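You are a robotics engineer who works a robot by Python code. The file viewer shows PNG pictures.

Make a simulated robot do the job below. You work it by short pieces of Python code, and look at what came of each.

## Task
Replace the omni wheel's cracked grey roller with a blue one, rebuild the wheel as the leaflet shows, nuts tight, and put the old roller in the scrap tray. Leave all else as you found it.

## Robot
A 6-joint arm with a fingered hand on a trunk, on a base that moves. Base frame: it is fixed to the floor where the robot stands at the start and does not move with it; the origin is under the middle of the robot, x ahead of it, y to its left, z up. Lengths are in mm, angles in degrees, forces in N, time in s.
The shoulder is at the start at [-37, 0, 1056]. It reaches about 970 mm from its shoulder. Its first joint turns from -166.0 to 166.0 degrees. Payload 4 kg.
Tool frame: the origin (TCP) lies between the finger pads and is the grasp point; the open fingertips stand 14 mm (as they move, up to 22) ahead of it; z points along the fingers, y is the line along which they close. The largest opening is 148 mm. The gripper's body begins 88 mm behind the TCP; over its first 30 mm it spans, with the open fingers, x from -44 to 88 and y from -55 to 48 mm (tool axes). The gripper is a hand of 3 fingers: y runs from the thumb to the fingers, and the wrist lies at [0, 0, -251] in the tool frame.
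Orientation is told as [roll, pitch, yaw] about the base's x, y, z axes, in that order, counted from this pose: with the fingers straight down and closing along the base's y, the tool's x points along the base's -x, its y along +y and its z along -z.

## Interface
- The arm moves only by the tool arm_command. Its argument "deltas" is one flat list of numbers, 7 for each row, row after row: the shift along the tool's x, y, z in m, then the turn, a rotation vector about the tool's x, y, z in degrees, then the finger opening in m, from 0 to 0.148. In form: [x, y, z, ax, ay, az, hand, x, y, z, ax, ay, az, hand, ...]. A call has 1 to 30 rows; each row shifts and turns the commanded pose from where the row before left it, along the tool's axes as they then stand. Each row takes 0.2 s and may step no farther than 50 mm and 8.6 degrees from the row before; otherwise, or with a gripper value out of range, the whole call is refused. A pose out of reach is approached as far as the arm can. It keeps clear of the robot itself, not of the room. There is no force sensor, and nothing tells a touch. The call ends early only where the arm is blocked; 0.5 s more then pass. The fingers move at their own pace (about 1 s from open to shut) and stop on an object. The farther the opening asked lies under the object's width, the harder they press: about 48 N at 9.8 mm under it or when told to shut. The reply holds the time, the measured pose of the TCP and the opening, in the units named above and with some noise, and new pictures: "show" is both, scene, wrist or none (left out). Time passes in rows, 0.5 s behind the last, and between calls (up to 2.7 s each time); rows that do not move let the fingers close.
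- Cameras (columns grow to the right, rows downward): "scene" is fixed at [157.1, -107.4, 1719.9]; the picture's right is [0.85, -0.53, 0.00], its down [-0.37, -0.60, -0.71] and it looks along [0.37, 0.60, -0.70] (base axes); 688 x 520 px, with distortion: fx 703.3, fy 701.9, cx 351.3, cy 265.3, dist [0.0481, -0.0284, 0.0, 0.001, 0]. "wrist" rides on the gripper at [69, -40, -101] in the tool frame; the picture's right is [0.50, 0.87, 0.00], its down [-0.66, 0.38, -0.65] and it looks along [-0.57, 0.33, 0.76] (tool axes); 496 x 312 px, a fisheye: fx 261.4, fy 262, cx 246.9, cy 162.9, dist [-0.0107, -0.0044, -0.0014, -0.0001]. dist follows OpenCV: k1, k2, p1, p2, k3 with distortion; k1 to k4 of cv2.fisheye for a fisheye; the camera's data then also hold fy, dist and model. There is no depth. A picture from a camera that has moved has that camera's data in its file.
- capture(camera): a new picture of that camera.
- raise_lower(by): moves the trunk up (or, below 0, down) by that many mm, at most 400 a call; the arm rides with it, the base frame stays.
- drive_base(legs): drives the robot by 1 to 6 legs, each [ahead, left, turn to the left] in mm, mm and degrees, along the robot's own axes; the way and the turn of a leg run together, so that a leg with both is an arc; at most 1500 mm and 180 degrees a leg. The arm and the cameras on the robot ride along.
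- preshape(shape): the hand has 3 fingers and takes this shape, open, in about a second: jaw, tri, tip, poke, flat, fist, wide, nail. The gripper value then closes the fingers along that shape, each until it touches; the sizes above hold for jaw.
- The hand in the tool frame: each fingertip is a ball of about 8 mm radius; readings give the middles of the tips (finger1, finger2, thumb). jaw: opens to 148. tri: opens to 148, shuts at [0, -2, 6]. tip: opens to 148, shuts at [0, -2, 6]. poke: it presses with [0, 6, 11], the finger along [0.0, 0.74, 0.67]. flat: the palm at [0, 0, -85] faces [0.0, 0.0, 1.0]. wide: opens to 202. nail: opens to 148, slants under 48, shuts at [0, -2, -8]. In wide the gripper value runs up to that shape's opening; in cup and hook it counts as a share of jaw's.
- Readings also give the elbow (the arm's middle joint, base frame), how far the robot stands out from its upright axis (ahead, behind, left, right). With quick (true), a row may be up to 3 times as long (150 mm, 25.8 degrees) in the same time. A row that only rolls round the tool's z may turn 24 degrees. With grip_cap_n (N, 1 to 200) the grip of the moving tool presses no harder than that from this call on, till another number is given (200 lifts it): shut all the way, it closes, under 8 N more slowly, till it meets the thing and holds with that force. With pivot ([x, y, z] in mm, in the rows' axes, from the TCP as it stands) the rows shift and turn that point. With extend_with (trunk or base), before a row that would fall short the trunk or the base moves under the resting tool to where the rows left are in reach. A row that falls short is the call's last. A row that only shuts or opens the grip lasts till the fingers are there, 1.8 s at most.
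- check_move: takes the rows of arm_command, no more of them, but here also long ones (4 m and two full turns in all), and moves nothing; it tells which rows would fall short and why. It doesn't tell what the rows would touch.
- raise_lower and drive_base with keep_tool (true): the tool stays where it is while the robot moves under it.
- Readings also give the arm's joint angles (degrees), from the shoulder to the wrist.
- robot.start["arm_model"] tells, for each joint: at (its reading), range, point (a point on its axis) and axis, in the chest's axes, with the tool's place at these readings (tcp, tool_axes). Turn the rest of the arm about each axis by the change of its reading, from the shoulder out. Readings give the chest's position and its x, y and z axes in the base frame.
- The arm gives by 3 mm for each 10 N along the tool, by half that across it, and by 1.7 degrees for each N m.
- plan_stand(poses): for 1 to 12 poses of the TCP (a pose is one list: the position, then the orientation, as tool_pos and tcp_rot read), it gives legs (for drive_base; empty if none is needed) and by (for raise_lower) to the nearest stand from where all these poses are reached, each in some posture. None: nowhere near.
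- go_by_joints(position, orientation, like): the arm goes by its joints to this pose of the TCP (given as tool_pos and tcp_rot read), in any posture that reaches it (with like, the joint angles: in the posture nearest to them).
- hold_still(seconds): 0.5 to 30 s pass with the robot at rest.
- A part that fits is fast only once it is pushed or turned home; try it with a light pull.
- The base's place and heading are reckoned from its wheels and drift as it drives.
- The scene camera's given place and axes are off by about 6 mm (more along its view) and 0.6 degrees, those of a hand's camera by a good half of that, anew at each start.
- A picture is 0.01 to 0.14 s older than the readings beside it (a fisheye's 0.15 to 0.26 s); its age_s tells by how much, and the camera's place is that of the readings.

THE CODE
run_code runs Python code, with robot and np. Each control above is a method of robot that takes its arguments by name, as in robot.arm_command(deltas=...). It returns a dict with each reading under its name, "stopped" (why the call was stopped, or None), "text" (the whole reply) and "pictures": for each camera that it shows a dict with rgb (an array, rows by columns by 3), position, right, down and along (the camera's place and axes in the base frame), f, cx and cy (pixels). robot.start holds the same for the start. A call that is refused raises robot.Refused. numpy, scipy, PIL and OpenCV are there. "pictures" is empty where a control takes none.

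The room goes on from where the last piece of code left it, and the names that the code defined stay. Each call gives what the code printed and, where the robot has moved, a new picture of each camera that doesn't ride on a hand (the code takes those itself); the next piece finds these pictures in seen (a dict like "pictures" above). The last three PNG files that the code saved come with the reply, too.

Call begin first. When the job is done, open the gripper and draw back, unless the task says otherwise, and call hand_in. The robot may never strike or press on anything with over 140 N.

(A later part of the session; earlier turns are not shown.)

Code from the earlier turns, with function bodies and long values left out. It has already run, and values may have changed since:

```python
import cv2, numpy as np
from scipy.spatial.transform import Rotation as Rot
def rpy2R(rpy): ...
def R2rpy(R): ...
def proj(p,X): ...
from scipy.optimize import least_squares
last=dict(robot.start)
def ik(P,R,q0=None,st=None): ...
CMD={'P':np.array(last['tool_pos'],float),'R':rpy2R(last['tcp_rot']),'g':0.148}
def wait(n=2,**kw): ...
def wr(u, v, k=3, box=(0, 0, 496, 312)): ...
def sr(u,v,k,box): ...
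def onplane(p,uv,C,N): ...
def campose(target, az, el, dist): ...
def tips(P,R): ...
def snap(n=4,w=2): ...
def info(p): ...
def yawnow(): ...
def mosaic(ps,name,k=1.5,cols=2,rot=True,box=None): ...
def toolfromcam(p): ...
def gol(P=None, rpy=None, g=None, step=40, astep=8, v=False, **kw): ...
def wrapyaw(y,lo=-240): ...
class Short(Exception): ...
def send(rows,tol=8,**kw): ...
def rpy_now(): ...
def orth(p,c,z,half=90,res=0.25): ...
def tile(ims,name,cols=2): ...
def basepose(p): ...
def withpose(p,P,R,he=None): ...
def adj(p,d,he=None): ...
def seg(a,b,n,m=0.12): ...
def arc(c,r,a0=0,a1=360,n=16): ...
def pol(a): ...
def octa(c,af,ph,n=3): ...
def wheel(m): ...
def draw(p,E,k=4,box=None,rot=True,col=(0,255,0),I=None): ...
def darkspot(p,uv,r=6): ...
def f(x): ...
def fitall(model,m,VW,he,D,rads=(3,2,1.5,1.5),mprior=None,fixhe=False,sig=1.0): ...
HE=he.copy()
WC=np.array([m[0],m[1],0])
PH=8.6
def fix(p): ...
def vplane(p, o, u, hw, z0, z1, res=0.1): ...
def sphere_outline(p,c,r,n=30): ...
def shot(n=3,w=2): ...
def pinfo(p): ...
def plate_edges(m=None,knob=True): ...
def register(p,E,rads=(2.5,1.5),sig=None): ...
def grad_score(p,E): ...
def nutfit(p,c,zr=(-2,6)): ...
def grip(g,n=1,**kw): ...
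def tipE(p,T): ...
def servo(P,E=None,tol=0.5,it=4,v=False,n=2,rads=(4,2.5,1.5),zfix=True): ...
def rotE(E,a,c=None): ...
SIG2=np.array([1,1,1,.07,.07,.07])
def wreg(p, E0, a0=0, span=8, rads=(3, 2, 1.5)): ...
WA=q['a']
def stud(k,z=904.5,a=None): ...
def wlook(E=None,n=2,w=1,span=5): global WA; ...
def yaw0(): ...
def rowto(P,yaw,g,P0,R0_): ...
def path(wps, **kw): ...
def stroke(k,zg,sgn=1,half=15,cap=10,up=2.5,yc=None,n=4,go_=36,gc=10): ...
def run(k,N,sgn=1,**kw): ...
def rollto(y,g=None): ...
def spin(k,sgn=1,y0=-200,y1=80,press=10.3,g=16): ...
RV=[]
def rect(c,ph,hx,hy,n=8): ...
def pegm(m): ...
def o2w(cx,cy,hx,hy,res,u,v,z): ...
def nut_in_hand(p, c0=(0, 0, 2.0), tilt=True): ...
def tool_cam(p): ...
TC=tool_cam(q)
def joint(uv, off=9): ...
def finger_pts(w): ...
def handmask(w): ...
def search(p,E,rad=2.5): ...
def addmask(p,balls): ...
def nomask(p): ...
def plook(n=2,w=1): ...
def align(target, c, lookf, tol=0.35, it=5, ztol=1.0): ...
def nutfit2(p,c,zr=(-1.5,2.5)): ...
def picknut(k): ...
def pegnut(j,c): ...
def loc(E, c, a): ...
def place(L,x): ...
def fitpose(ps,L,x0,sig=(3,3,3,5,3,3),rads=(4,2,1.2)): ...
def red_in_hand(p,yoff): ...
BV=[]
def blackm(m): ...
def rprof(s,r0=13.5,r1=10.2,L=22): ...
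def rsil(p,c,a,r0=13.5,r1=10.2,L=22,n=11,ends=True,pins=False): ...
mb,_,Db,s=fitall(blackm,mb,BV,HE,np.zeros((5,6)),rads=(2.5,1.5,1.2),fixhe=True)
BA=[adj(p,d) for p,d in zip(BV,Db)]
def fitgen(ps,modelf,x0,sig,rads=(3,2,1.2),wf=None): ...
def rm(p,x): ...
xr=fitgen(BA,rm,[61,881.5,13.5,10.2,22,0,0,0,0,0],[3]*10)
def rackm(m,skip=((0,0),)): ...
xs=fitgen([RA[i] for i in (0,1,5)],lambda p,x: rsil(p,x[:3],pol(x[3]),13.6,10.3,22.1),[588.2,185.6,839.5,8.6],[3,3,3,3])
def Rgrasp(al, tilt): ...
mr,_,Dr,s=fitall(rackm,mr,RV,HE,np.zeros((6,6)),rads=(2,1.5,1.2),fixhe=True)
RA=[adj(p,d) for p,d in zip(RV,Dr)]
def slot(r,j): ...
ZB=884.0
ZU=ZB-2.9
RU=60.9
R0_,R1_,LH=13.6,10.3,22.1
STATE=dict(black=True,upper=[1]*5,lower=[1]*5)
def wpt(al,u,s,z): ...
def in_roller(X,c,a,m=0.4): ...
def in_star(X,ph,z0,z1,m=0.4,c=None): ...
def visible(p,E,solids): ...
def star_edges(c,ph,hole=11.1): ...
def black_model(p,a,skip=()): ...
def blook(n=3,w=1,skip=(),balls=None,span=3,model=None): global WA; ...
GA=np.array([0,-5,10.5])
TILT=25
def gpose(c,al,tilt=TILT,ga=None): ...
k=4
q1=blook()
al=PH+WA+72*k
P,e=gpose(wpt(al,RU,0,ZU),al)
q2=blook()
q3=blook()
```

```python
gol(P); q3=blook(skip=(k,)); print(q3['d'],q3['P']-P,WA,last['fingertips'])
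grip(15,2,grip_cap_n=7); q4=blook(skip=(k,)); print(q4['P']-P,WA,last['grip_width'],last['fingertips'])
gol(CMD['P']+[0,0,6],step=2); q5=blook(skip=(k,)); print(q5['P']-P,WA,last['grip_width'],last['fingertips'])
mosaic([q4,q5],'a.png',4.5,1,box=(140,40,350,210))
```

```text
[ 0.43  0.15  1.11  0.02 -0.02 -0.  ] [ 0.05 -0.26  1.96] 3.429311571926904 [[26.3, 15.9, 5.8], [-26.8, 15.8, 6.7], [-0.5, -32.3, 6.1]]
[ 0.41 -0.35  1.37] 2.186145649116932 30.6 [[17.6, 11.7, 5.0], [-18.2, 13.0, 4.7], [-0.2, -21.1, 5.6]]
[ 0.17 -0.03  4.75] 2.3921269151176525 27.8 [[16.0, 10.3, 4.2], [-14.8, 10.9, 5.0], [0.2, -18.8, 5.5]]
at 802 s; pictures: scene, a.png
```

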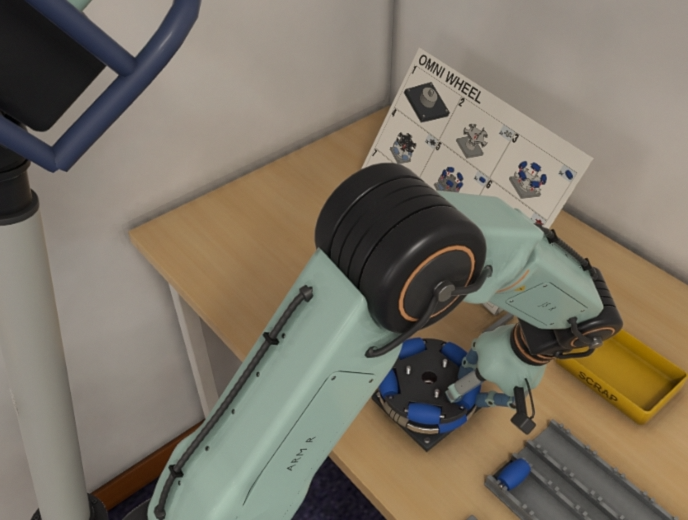

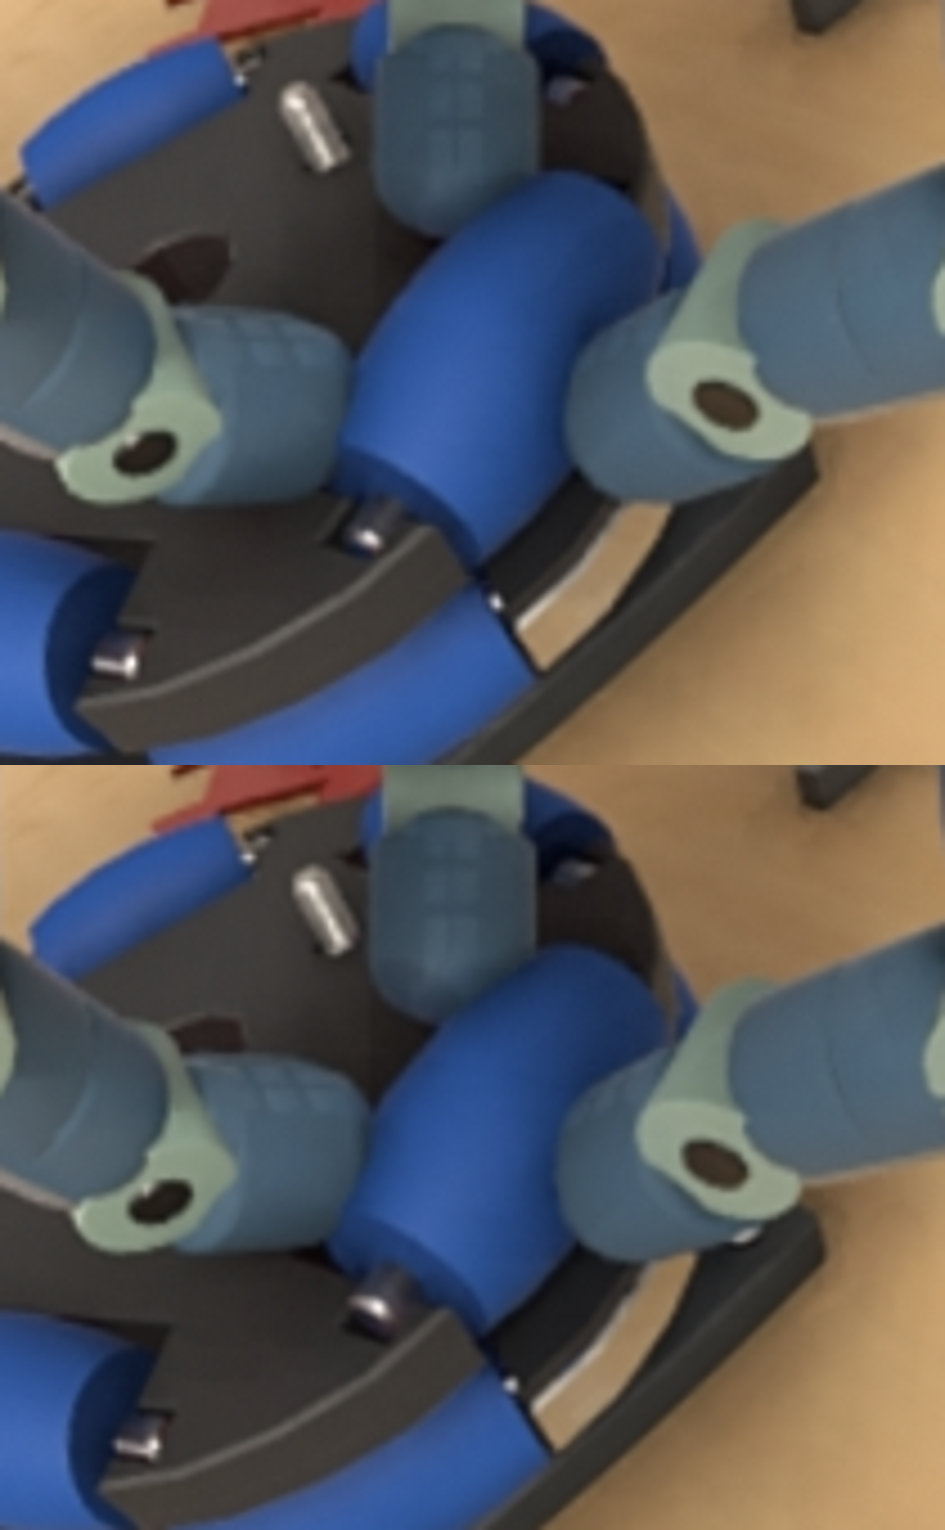

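```python
def blue_w(p,t,nr):
    # edge must have roller blue on one side only
    im=p['rgb'].astype(np.float32); o=[]
    for s_ in (-2,2):
        a=(t+s_*nr).astype(np.float32); c=cv2.remap(im,a[None,:,0],a[None,:,1],cv2.INTER_LINEAR)[0]
        o.append(c)
    return np.ones(len(t))
def inhand_mask(p):
    # only the two near fingers can hide the held roller
    T=np.array(p['tips']); M=np.zeros((312,496),np.uint8)
    for i,a in ((0,30),(2,270)):
        F=finger_pts(2*np.hypot(*T[i,:2])-16+3); a=np.radians(a); J=np.c_[F[:,0]*np.cos(a),F[:,0]*np.sin(a),F[:,1]]
        for (A,B,r0,r1) in [(J[1],J[2],12.5,11),(J[2],J[3],10.5,9.5)]:
            for t in np.linspace(0,1,12): cv2.fillPoly(M,[np.round(proj(TC,sphere_outline(TC,A+(B-A)*t,r0+(r1-r0)*t,16))).astype(np.int32)],1)
    return M
def rax(x): return np.array([1,np.tan(np.radians(x[3])),np.tan(np.radians(x[4]))])
def roller_model(p,x):
    a=rax(x); a=a/np.linalg.norm(a); c=x[:3]; E=rsil(p,c,a,R0_,R1_,LH,n=13)
    e1=np.cross(a,[0,0,1.]); e1/=np.linalg.norm(e1); e2=np.cross(a,e1); th=np.linspace(0,2*np.pi,8,endpoint=False)
    pin=np.c_[c+28*a+2.5*(np.outer(np.cos(th),e1)+np.outer(np.sin(th),e2)),-np.outer(np.sin(th),e1)+np.outer(np.cos(th),e2)]
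    return E
def roller_in_hand(p,x0=(0,-4,12,0,0),rads=(6,3,1.5,1.2)):
    t=tool_cam(p); t['tips']=p.get('tips',last['fingertips']); t['mask']=inhand_mask(t)
    x=fitgen([t],roller_model,x0,[2,2,2,5,5],rads); return x,t
_shot=shot
def shot(n=3,w=2):
    p=_shot(n,w); p['tips']=np.array(last['fingertips']); return p
gol(CMD['P']+[0,0,8],step=2); p=shot(); x,t=roller_in_hand(p); print(x,last['grip_width'],last['fingertips']); I1=draw(t,roller_model(t,x),5,(170,60,330,200))
wait(10); p=shot(); x,t=roller_in_hand(p,x); print(x,last['grip_width'],last['fingertips']); I2=draw(t,roller_model(t,x),5,(170,60,330,200))
tile([I1,I2],'a.png')
```

```text
[ 1.   -6.18 10.86  1.12 -3.25] 27.7 [[16.0, 10.3, 4.2], [-15.3, 10.9, 4.0], [0.2, -18.8, 5.5]]
[ 1.72 -6.75  9.89  2.09 -2.6 ] 27.0 [[15.0, 11.4, 5.0], [-15.3, 10.9, 4.0], [0.2, -18.8, 5.5]]
at 806 s; pictures: scene, a.png
```

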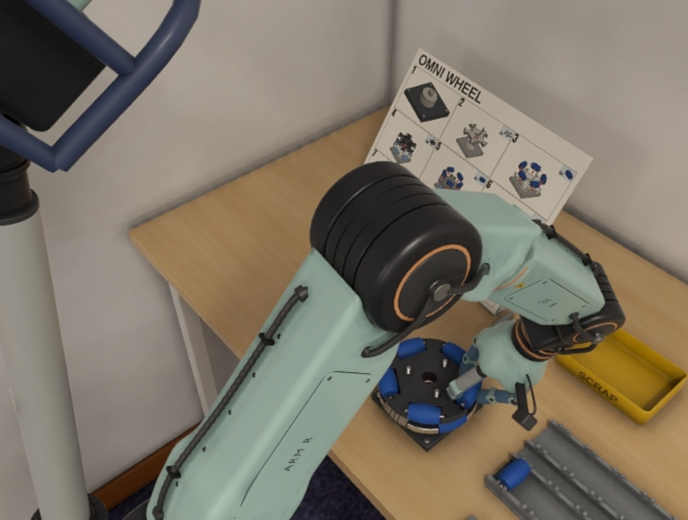

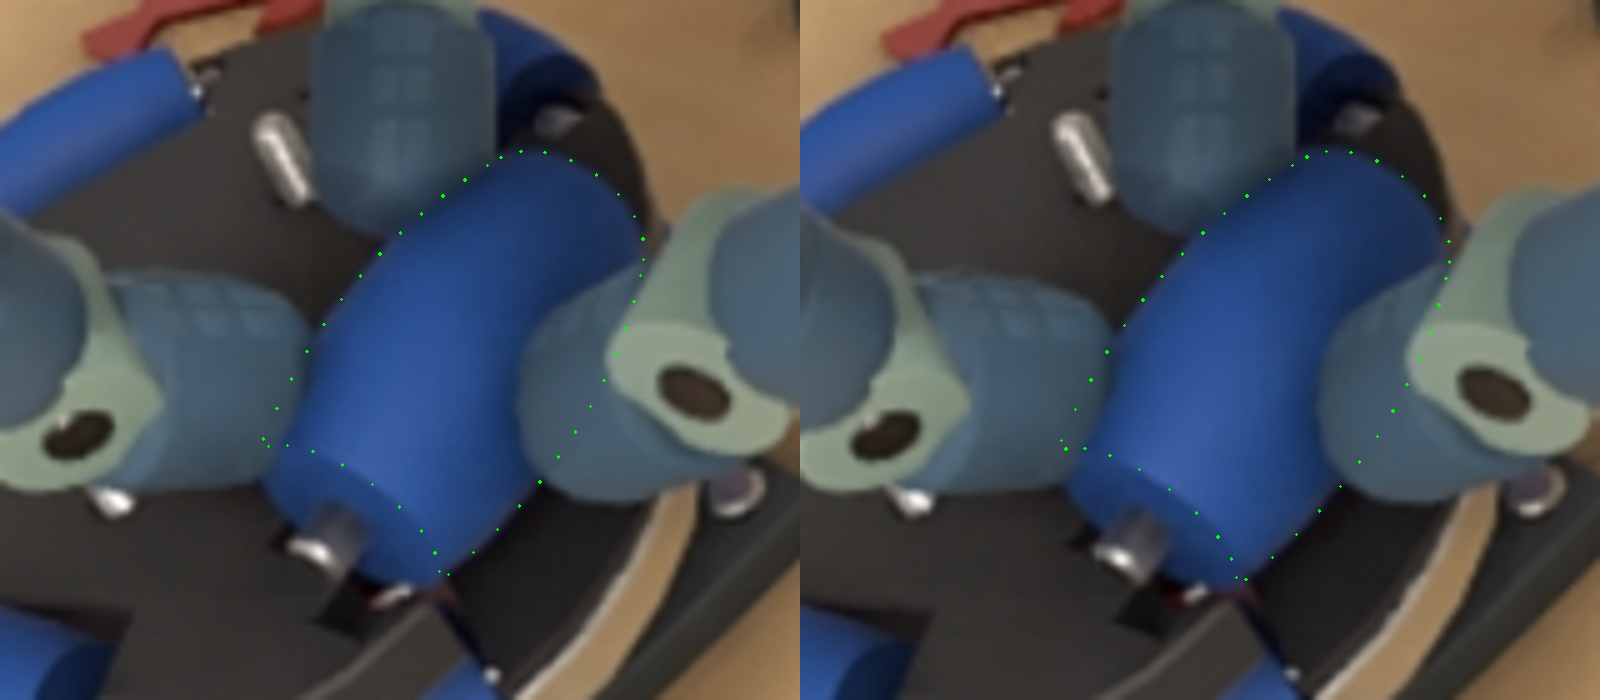

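```python
def roller_model(p,x):
    a=rax(x); a=a/np.linalg.norm(a); c=x[:3]; E=rsil(p,c,a,R0_,R1_,LH,n=13)
    v=c+LH*a-p['position']; vp=v-(v@a)*a; e1=-vp/np.linalg.norm(vp); e2=np.cross(a,e1); L=[]
    for th in np.radians([105,120,135,225,240,255]): L.append(np.r_[c+LH*a+R1_*(np.cos(th)*e1+np.sin(th)*e2),-np.sin(th)*e1+np.cos(th)*e2])
    for sg in (-1,1):
        for s_ in (23.5,25,26.5): L.append(np.r_[c+s_*a+sg*2.5*e2,a])
    return np.vstack([E,L])
def roller_in_hand(p,x0=(0,-5.5,12,0,0),rads=(5,2.5,1.5,1.2),xp=0):
    t=tool_cam(p); t['mask']=inhand_mask(t); x0=np.array(x0,float); x0[0]=xp; x0[3:]=0
    x=fitgen([t],roller_model,x0,[0.25,2,2,1.5,1.5],rads); return x,t
RB=[((s_,-5.5,12),15) for s_ in (-14,-7,0,7,14)]+[((27,-5.5,12),4)]
RACK={(0,0):1}
def rack_model(p):
    E=rackm(mr,skip=tuple(RACK)); sol=[lambda X,c=slot(*s_): in_roller(X,c,pol(mr[2]),-0.5) for s_ in RACK]
    d=np.linalg.norm(E[:,:3]-p['position'],axis=1); E=E[d<230]
    E=np.vstack([E]+[rsil(p,slot(*s_),pol(mr[2]),R0_,R1_,LH,n=5,ends=False) for s_ in RACK])
    return E[visible(p,E,sol)]
def klook(n=3,w=1,balls=RB):
    p=shot(n,w)
    if balls: p=addmask(p,balls)
    E=rack_model(p)
    # coarse search first
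    best=max((grad_score(adj(p,np.array([dx,dy,0,0,0,0.])),E)-0.01*(dx*dx+dy*dy),dx,dy) for dx in np.arange(-2.25,2.3,0.75) for dy in np.arange(-2.25,2.3,0.75))
    d=np.array([best[1],best[2],0,0,0,0.])
    for rad in (2,1.5,1.2):
        t,nr,w_=search(adj(p,d),E,rad)
        def f(x):
            e=((proj(adj(p,x),E[:,:3])-t)*nr).sum(1); return np.r_[x/SIG2,w_*np.sign(e)*np.sqrt(np.log1p((e/0.6)**2))*1.5]
        d=least_squares(f,d).x
    q=adj(p,d); q['d']=d; q['E']=E; CMD['P']=q['P'].copy(); return q
STATE['upper'][4]=0
gol(CMD['P']+[0,0,45],step=15)
sl=(0,2); RT=10; e=[RT,0,mr[2]]
gol(np.r_[slot(*sl)[:2],945],e,step=25); gol(slot(*sl)+[0,0,35],step=20)
q=klook(); x,t=roller_in_hand(q); print(q['d'],x)
gol(slot(*sl)+[0,0,13]-CMD['R']@x[:3],step=8); q=klook(); x,t=roller_in_hand(q); print(q['d'],x,q['P']+q['R']@x[:3]-slot(*sl))
draw(t,roller_model(t,x),I=draw(q,q['E'],4,(70,20,430,260)),k=4,box=(70,20,430,260),col=(255,255,0)).save('a.png')
```

```text
[ 0.86 -0.39 -0.44  0.03 -0.03  0.03] [-0.06 -5.82 12.28  0.39 -0.74]
[-1.12 -1.    0.65  0.04 -0.03 -0.02] [-0.04 -5.91 12.2   0.32 -0.69] [-0.52 -1.33 12.96]
at 812 s; pictures: scene, a.png
```

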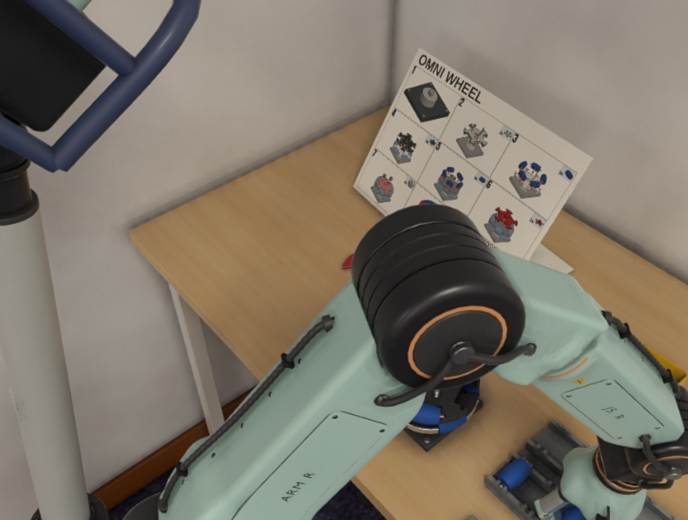

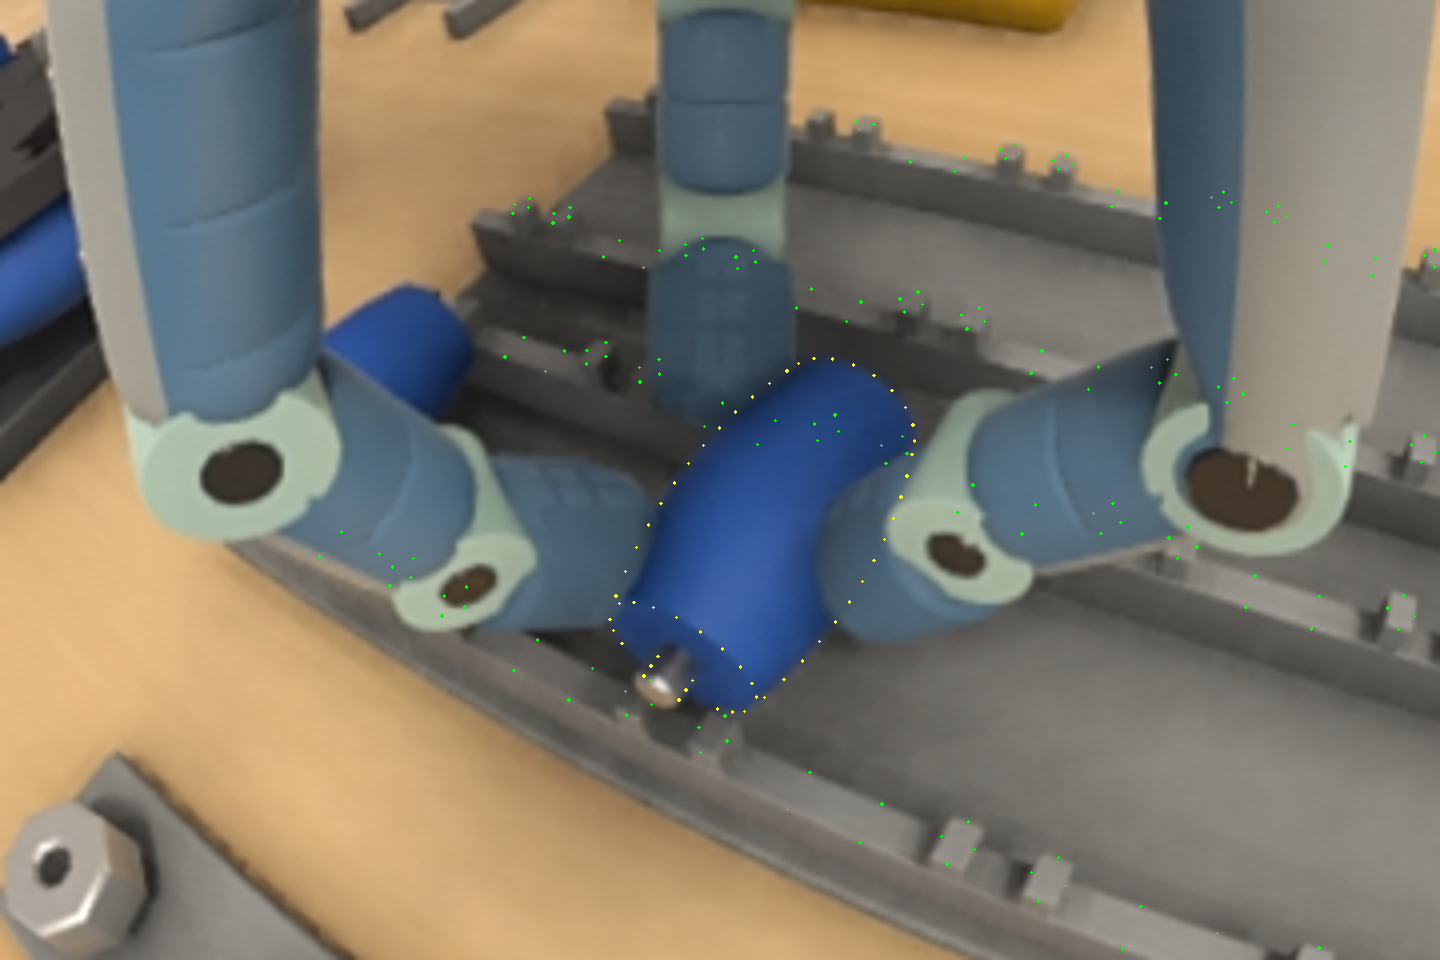

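```python
def seat(targetf,lookf,heights,x,tol=0.6,xp=0):
    xs=[]; qs=[]
    for i,h in enumerate(heights):
        for it in range(4 if i==0 else 2):
            T,al=targetf(); gol(T+[0,0,h]-CMD['R']@x[:3],step=2 if i else 6)
            q=lookf(); x1,t=roller_in_hand(q,x,xp=xp); T,al=targetf()
            e=q['P']+q['R']@x1[:3]-T; ax=q['R']@rax(x1); ang=(np.degrees(np.arctan2(ax[1],ax[0]))-al+90)%180-90
            el=np.array([e@pol(al),e@pol(al+90),e[2]])
            print(' h',h,'axial,side,z',el.round(2),'ang %.1f'%ang,'in hand',x1.round(1),'w',last['grip_width'])
            if i==0: x=x1
            if np.linalg.norm(x1[:3]-x[:3])>2.2: print('SHIFTED'); return False,q,x1
            if np.abs(el[:2]).max()<tol: break
        qs.append(q)
    return True,q,x1
ok,q,x=seat(lambda:(slot(*sl),mr[2]),klook,[14.5,10,6,3,0.8],x)
t=tool_cam(q); draw(t,roller_model(t,x),I=draw(q,q['E'],4,(130,40,370,220)),k=4,box=(130,40,370,220),col=(255,255,0)).save('a.png')
```

```text
h 14.5 axial,side,z [-0.22 -1.11 15.07] ang -1.3 in hand [-0.  -6.8 12.   2.2 -0.8] w 27.6
 h 14.5 axial,side,z [ 0.49 -1.15 13.24] ang 0.2 in hand [ 0.  -7.6 12.5  0.5 -0.1] w 27.6
 h 14.5 axial,side,z [-0.32 -0.47 15.28] ang 0.1 in hand [-0.  -7.6 12.5  0.6 -0.2] w 27.6
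 h 10 axial,side,z [0.35 0.36 9.52] ang 0.2 in hand [ 0.1 -7.7 12.7  0.5 -0.4] w 27.6
 h 6 axial,side,z [ 0.52 -0.04  6.9 ] ang 0.3 in hand [-0.1 -8.  12.3  0.2  0.8] w 27.3
 h 3 axial,side,z [-0.09 -1.11  2.39] ang -1.1 in hand [-0.1 -8.1 12.1  1.8  0.1] w 27.3
 h 3 axial,side,z [-0.02 -0.1   3.24] ang 2.2 in hand [-0.1 -7.1 12.3 -1.7  0.7] w 27.7
 h 0.8 axial,side,z [ 0.   -1.48  3.14] ang -1.1 in hand [-0.  -8.5 10.5  1.8  0.3] w 27.0
SHIFTED
at 819 s; pictures: scene, a.png
```

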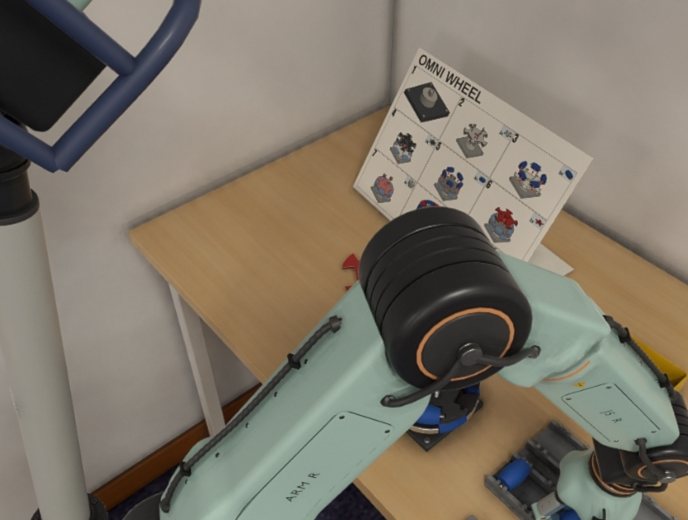

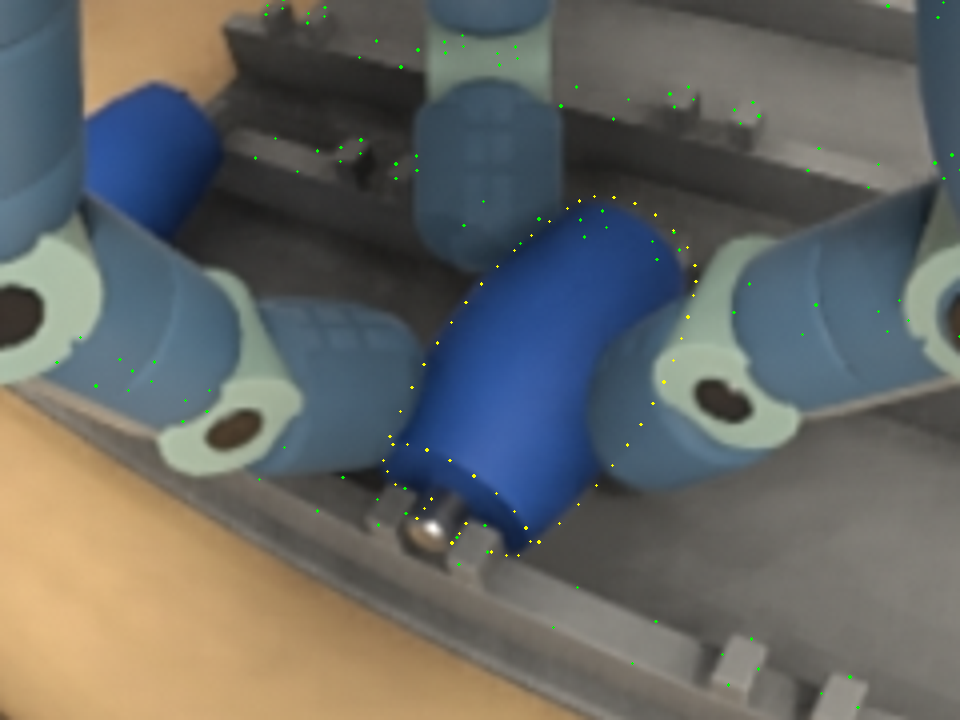

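```python
def blueimg(p):
    im=p['rgb'].astype(np.float32); b=(im[...,2]-im[...,1])/(im[...,2]+im[...,1]+12)
    b=np.clip((b-0.10)/0.2,0,1)*200; return np.repeat(b[...,None],3,2)
def fit_roller(t,x0,sig,grey=False,coarse=True,xp=0):
    tb=dict(t); tb.pop('f32',None)
    if not grey: tb['rgb']=blueimg(t)
    x0=np.array(x0,float); x=x0.copy(); n=len(roller_model(t,x))
    inner=np.zeros(n,bool); inner[26+9:26+18]=True; inner[-6:]=True   # near end's upper arc and the pin: by brightness
    if coarse:
        M=t['mask']
        def sc(x):
            E=roller_model(t,x); uv=np.round(proj(t,E[:,:3])).astype(int); return grad_score(tb,E[~inner&(M[uv[:,1],uv[:,0]]==0)])
        best=max((sc(x0+[0,dy,dz,0,0]),dy,dz) for dy in np.arange(-3,3.1,1) for dz in np.arange(-3,3.1,1)); x=x0+[0,best[1],best[2],0,0]
    for rad in (3,2,1.3):
        E=roller_model(t,x); a=search(tb,E,rad); b=search(t,E,min(rad,2)); tt=np.where(inner[:,None],b[0],a[0]); nr=a[1]; w=np.where(inner,b[2]*0.7,a[2])
        def f(x):
            e=((proj(t,roller_model(t,x)[:,:3])-tt)*nr).sum(1); return np.r_[(x-x0)/np.array(sig),w*np.sign(e)*np.sqrt(np.log1p((e/0.6)**2))*1.5]
        x=least_squares(f,x,max_nfev=15).x
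    return x
GREY=False
def roller_in_hand(p,x0=None,xp=0):
    t=tool_cam(p); t['mask']=inhand_mask(t)
    return fit_roller(t,[xp,-5.5,12,0,0],[0.25,3,3,1.5,1.5],GREY),t
x,t=roller_in_hand(q); print(x,q['P']+q['R']@x[:3]-slot(*sl))
tb=dict(t); tb['rgb']=blueimg(t).astype(np.uint8); tb['rgb'][...,0]=np.maximum(tb['rgb'][...,0],t['mask']*90)
tile([draw(t,roller_model(t,x),5,(170,60,330,200)),draw(tb,roller_model(t,x),5,(170,60,330,200))],'a.png')
```

```text
[-0.43 -7.09 12.93  0.71 -2.15] [0.33 0.36 0.92]
at 819 s; pictures: a.png
```

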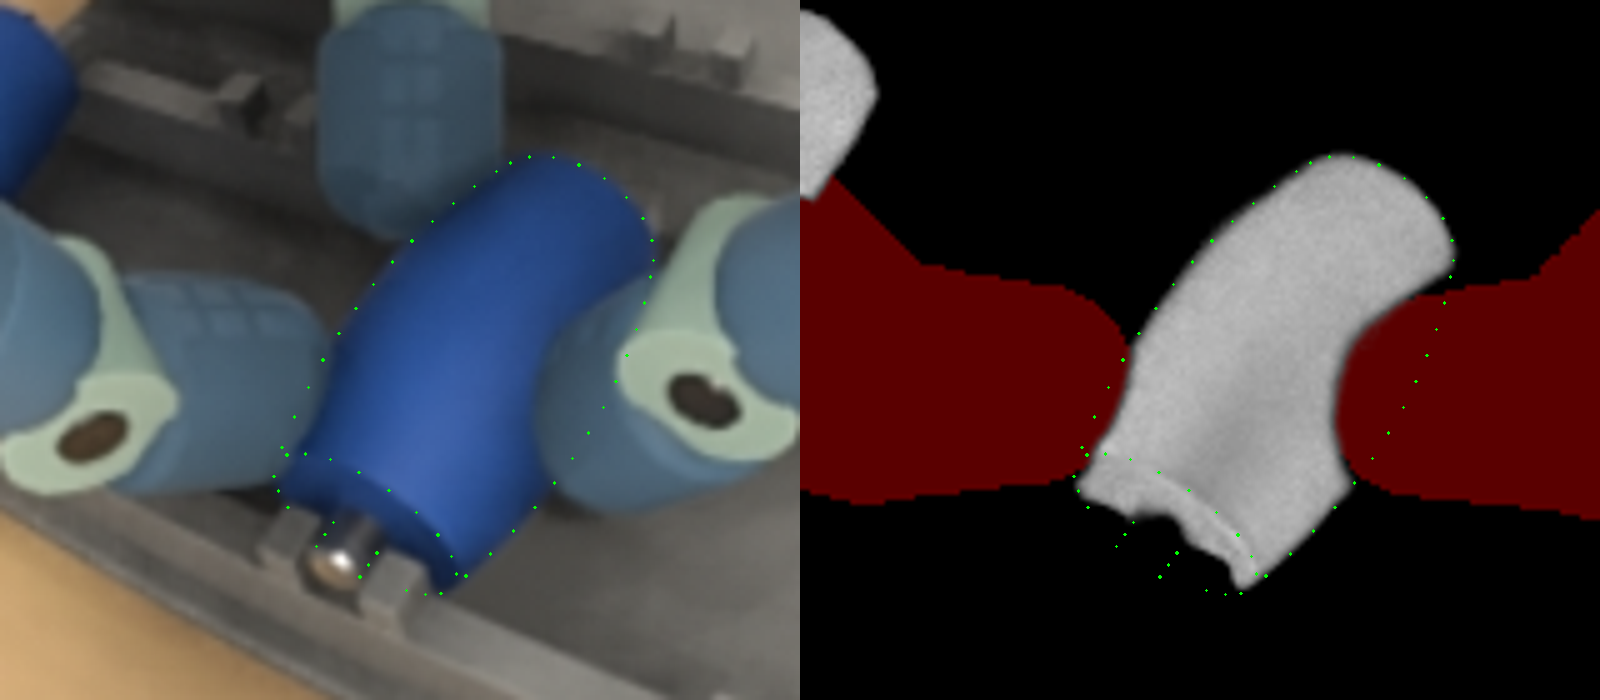

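```python
def roller_at(q,c,al,grey=False):
    # pose of a free roller near world point c with axis azimuth al: axial, side, z, yaw, pitch
    ax=q['R'].T@pol(al); ax=ax if ax[0]>0 else -ax
    t=tool_cam(q); t['mask']=handmask(q['w']); c0=q['R'].T@(c-q['P'])
    x=fit_roller(t,np.r_[c0,np.degrees(np.arctan(ax[1]/ax[0])),np.degrees(np.arctan(ax[2]/ax[0]))],[0.5,2,2,3,3],grey)
    e=q['P']+q['R']@x[:3]-c; a=q['R']@rax(x)
    return np.array([e@pol(al),e@pol(al+90),e[2],(np.degrees(np.arctan2(a[1],a[0]))-al+90)%180-90,np.degrees(np.arctan2(a[2],np.hypot(*a[:2])))]),draw(t,roller_model(t,x),4,(150,30,350,200))
gol(CMD['P']+[0,0,-0.5]); grip(48); gol(CMD['P']+[0,0,20],step=6); RACK[sl]=1; q=klook(balls=None); r,I=roller_at(q,slot(*sl),mr[2]); print(r); I.save('a.png')
gol(CMD['P']+[0,0,75])
```

```text
[ 0.76  0.51 -0.39  0.24  0.7 ]
at 824 s; pictures: scene, a.png
```

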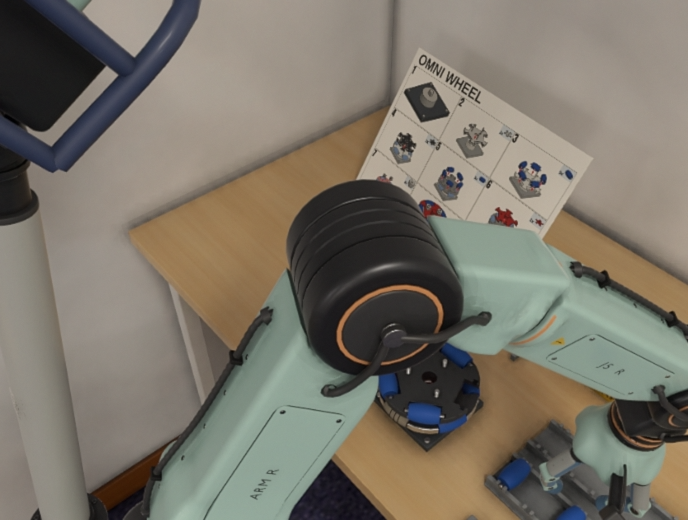

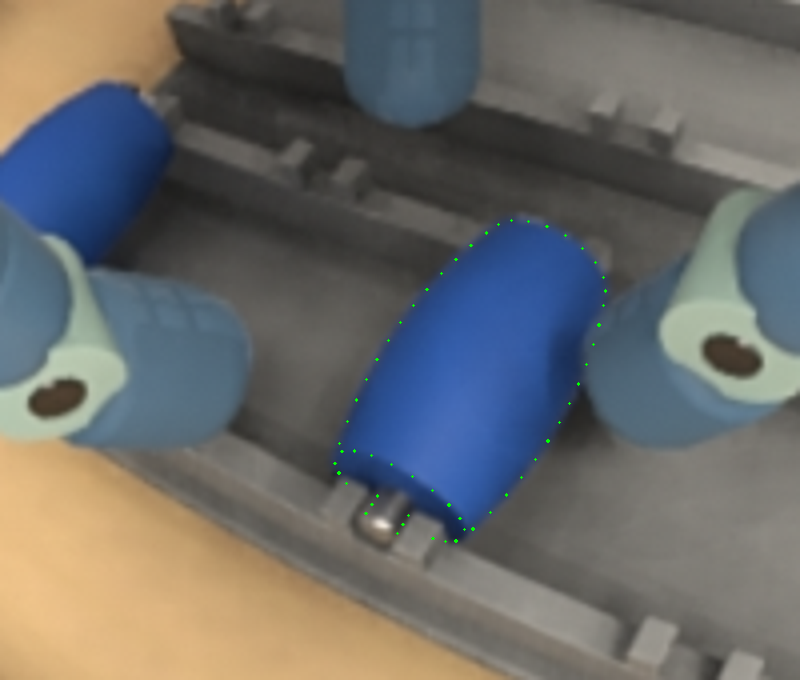

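```python
GA=np.array([0,-5.5,11.6])
def rows_to(wps):
    P,R=CMD['P'].copy(),CMD['R']; e0=rpy_now(); rows=[]
    for P1,e1 in wps:
        P1=np.array(P1,float); e1=np.array(e1,float); P0=P.copy()
        n=int(max(1,np.ceil(np.linalg.norm(P1-P0)/80),np.ceil(np.linalg.norm(e1-e0)/25)))
        for i in range(1,n+1):
            Pi=P0+(P1-P0)*i/n; Ri=rpy2R(e0+(e1-e0)*i/n)
            rows.append(list(R.T@(Pi-P)/1000)+list(np.degrees(Rot.from_matrix(R.T@Ri).as_rotvec()))+[CMD['g']]); P,R=Pi,Ri
        e0=e1
    return rows
def can(wps):
    t=robot.check_move(deltas=[float(x) for r_ in rows_to(wps) for x in r_])['text']
    if 'short' in t: print(t); return False
    return True
def pick_wheel(k,layer='upper',tilt=25,look=None,ga=None):
    look=look or blook; off,zz=(0,ZU) if layer=='upper' else (36,ZL)
    def tp():
        al=PH+WA+72*k+off; return gpose(wpt(al,RU,0,zz),al,tilt,ga)
    P,e=tp(); top=np.r_[P[:2],950]
    assert can([(top,[0,0,e[2]]),(top,e),(P,e)])
    gol(top,[0,0,e[2]],g=48,astep=8.4); gol(top,e); gol(P+[0,0,18],step=15); q=look(span=5)
    P,e=tp(); gol(P+[0,0,5],e,step=6); q=look(); P,e=tp(); print('pre',q['P']-P,WA)
    gol(P+[0,0,1.0],e); q=look(skip=(k,)); P,e=tp(); print('at',q['P']-P,WA,last['fingertips'])
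    gol(P,e)
    grip(15,2,grip_cap_n=7); q4=look(skip=(k,),balls=RB); print('closed',q4['P']-P,WA,last['grip_width'],last['fingertips'])
    gol(CMD['P']+[0,0,16],step=2); p=shot(); x,t=roller_in_hand(p); print('in hand',x,last['grip_width'])
    I=draw(t,roller_model(t,x),4,(150,30,350,200))
    assert x[2]<15 and 22<last['grip_width']<36
    STATE[layer][k]=0
    gol([CMD['P'][0],CMD['P'][1],950],step=15)
    return x,I
def rack_put(sl,x,yaw):
    e=[RT,0,yaw]; top=np.r_[slot(*sl)[:2],945]
    gol(CMD['P'],[0,0,rpy_now()[2]]); assert can([(top,e),(slot(*sl),e)])
    gol(top,e,step=25); gol(slot(*sl)+[0,0,35],step=20); q=klook(); x,t=roller_in_hand(q)
    ok,q,x=seat(lambda:(slot(*sl),mr[2]),klook,[14.5,10,6,3,0.8],x)
    assert ok
    gol(CMD['P']+[0,0,-0.4]); grip(48); gol(CMD['P']+[0,0,20],step=6); RACK[sl]=1; q=klook(balls=None); r,I=roller_at(q,slot(*sl),mr[2]); print('racked',r)
    gol([CMD['P'][0],CMD['P'][1],950]); return I
x,I1=pick_wheel(3); I1.save('a.png')
```

```text
pre [-1.8   0.79  5.96] 3.078380480123451
at [ 0.85 -0.51  0.73] 2.9762487325055256 [[28.7, 16.0, 5.9], [-27.3, 16.5, 5.6], [0.5, -31.8, 6.8]]
closed [-0.03  0.39  1.02] 2.6038929822154753 28.7 [[18.7, 12.2, 5.2], [-17.2, 10.2, 4.6], [-0.1, -22.5, 5.6]]
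in hand [ 0.52 -6.76 14.74 -0.46  0.63] 27.4
at 835 s; pictures: scene, a.png
```

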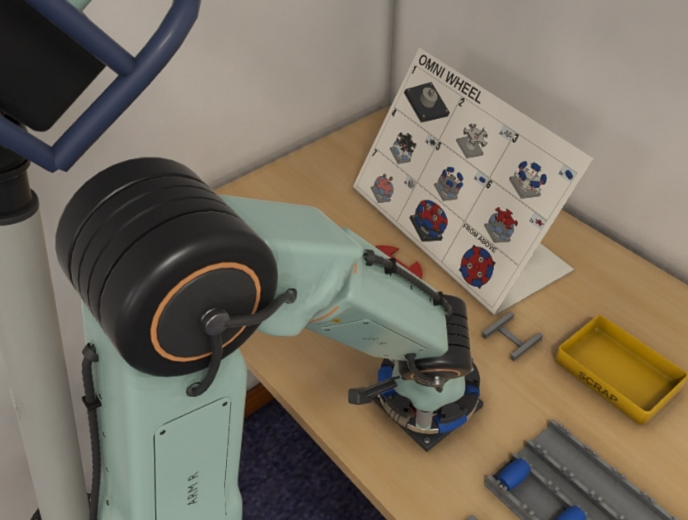

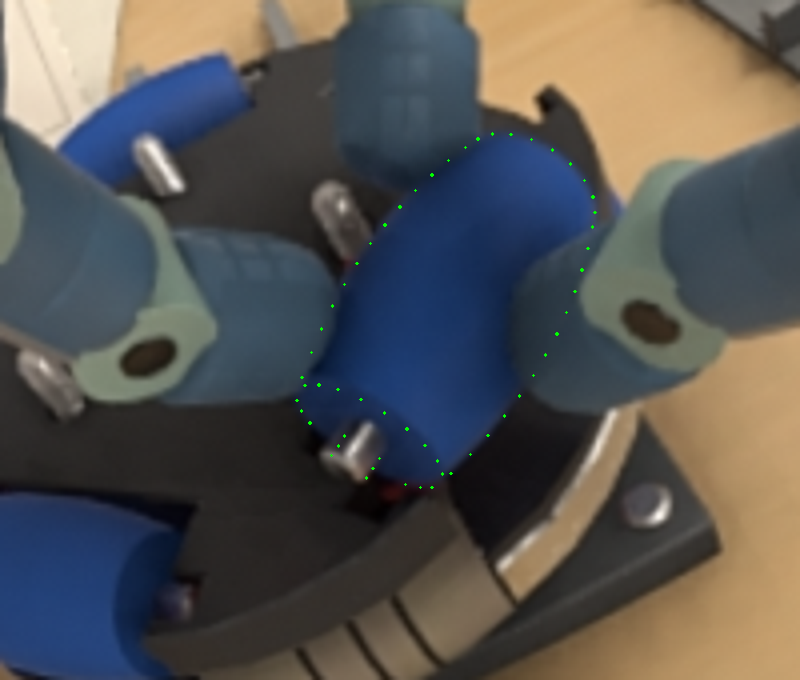

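```python
p=shot(); x,t=roller_in_hand(p); print(x,last['grip_width'])
assert x[2]<16
I2=rack_put((0,4),x,mr[2]); I2.save('a.png')
```

```text
[-0.18 -6.49 16.2   0.5  -0.52] 27.8
Traceback (most recent call last):
  File "code69", line 3, in <module>
    assert x[2]<16
           ^^^^^^^
AssertionError
at 836 s; pictures: scene
```

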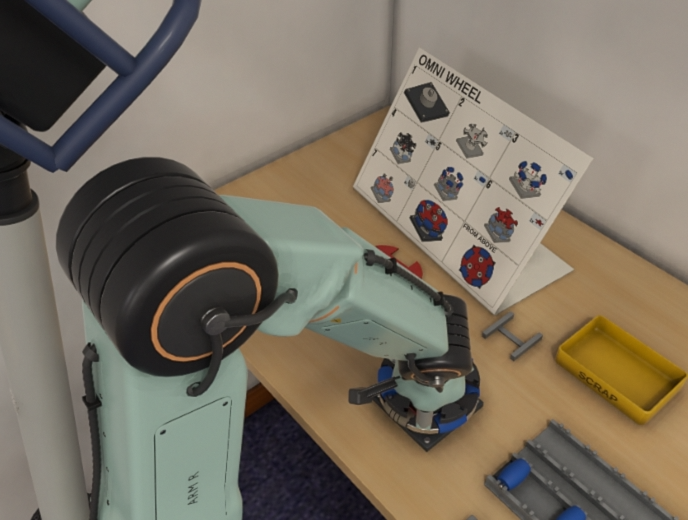

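```python
I2=draw(t,roller_model(t,x),4,(150,30,350,200))
p2=shot(3,3); x2,t2=roller_in_hand(p2); print(x2,last['grip_width'],last['fingertips'])
tile([I1,I2,draw(t2,roller_model(t2,x2),4,(150,30,350,200))],'a.png')
```

```text
[-0.26 -6.52 16.19  0.32 -1.  ] 27.8 [[16.1, 9.2, 5.0], [-15.9, 10.3, 5.9], [-0.1, -22.5, 5.6]]
at 837 s; pictures: scene, a.png
```

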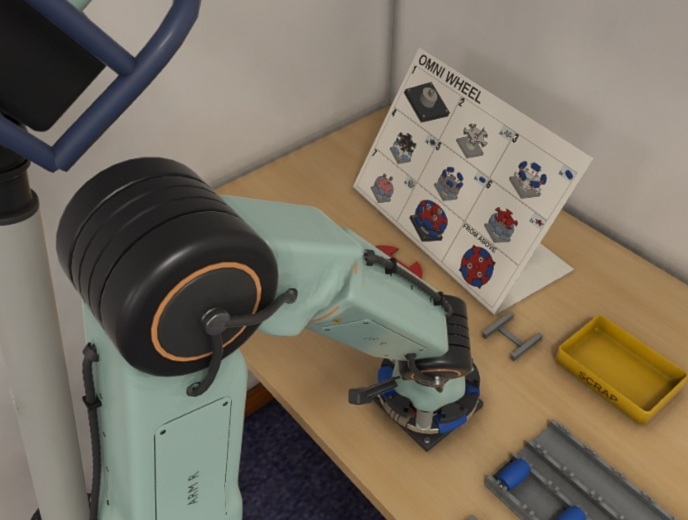

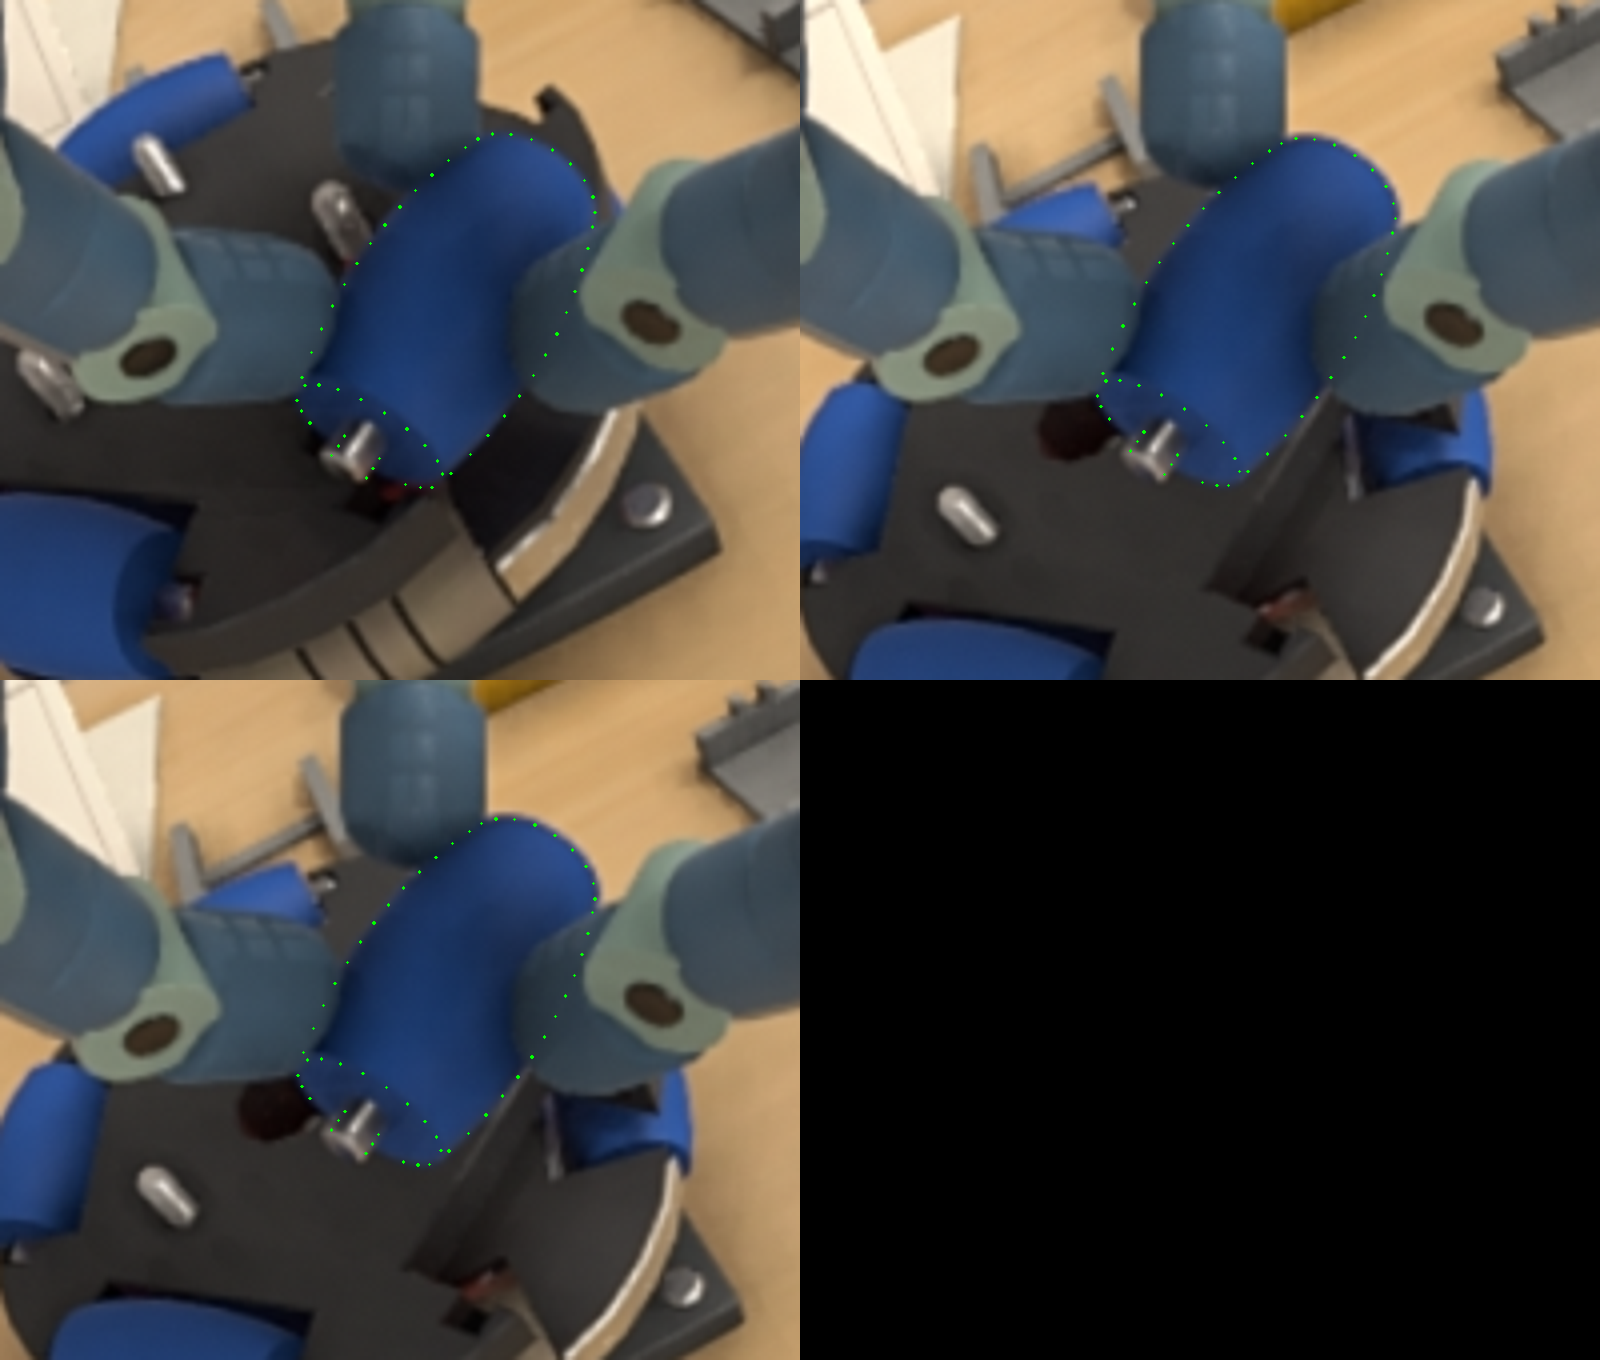

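```python
def blueimg(p):
    im=p['rgb'].astype(np.float32); b=(im[...,2]-im[...,1])*3
    return np.repeat(b[...,None],3,2)
def freefit(p,x0,mask=None,sig=(5,5,5,3,3)):
    t=tool_cam(p); t['mask']=inhand_mask(t) if mask is None else mask
    return fit_roller(t,x0,sig),t
for p_ in (p,p2): print('held',freefit(p_,[0,-6.5,15,0,0])[0],freefit(p_,[2,-7.5,12.5,0,0])[0])
# known: roller 4 in its pocket, roller in rack
for q_,c_ in ((q2,None),(q3,None),(q4,None)):
    q_['tips']=np.array([[27,16,6],[-27,16,6],[0,-32,6]]) if q_ is not q4 else np.array([[17.6, 11.7, 5.0], [-18.2, 13.0, 4.7], [-0.2, -21.1, 5.6]])
    c=q_['R'].T@(wpt(PH+q_['a']+72*4,RU,0,ZU)-q_['P']); x,t=freefit(q_,np.r_[c,0,0]); print('pocket',c,x,x[:3]-c)
c=q['R'].T@(slot(0,2)-q['P']); x,t=freefit(q,np.r_[c,0,0]); print('rack',c,x,x[:3]-c)
for q_ in RA[:2]:
    for sg in (1,):
        c=q_['R'].T@(slot(0,0)-q_['P']); ax=q_['R'].T@pol(mr[2]); ax*=np.sign(ax[0]); x,t=freefit(q_,np.r_[c,np.degrees(np.arctan(ax[1]/ax[0])),0],handmask(148)); print('spare',c,x,x[:3]-c)
```

```text
held [ 0.48 -7.11 14.12  0.7  -2.32] [ 0.51 -7.13 14.1   0.68 -2.46]
held [ 0.42 -7.11 14.12  0.55 -2.69] [ 0.48 -7.14 14.01  0.5  -2.85]
pocket [ 0.56 -7.04 16.06] [ 0.66 -7.26 15.51  0.64 -0.29] [ 0.1  -0.22 -0.55]
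pocket [-0.67 -5.59 12.39] [ 0.29 -5.77 11.68  0.5  -0.54] [ 0.96 -0.18 -0.71]
pocket [ 0.93 -5.06 11.98] [ 0.39 -5.02 11.    1.13 -0.83] [-0.54  0.04 -0.98]
rack [  0.34 -11.03  32.21] [ -0.14 -10.68  31.94   0.19  -0.53] [-0.48  0.35 -0.27]
spare [28.11  6.14 79.19] [ 27.78   6.55  79.78 -28.19   1.06] [-0.33  0.42  0.59]
spare [-28.    -8.16  75.43] [-27.36  -8.65  74.05 -29.19  -1.04] [ 0.64 -0.49 -1.38]
at 837 s; pictures: none, as the robot has not moved
```

```python
def roller_in_hand(p,x0=None,xp=0):
    t=tool_cam(p); t['mask']=inhand_mask(t)
    return fit_roller(t,[xp,-6,12.5,0,0],[1.0,3,3,2,2],GREY),t
x,t=roller_in_hand(p2); print(x)
I2=rack_put((0,4),x,mr[2]); I2.save('a.png')
```

```text
[ 0.36 -7.06 14.27  0.59 -2.38]
 h 14.5 axial,side,z [ 0.23 -0.36 15.73] ang 1.0 in hand [ 0.5 -7.1 15.  -0.  -1.8] w 27.1
 h 10 axial,side,z [-0.86 -0.33  9.66] ang 0.6 in hand [ 0.3 -7.  15.4  0.3 -1.6] w 27.1
 h 10 axial,side,z [1.04 0.37 9.53] ang 0.7 in hand [ 0.4 -7.  15.4  0.2 -1.4] w 27.1
 h 6 axial,side,z [-0.05  0.07  4.39] ang 0.8 in hand [ 0.3 -7.  15.6  0.2 -1.4] w 27.1
 h 3 axial,side,z [-0.27 -0.09  3.25] ang 0.9 in hand [ 0.6 -7.1 15.2  0.1 -1.8] w 27.1
 h 0.8 axial,side,z [-0.05 -0.04  1.08] ang 0.7 in hand [ 0.4 -7.1 15.4  0.3 -1.8] w 27.1
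racked [0.03 0.26 0.64 0.46 0.52]
at 853 s; pictures: scene, a.png
```

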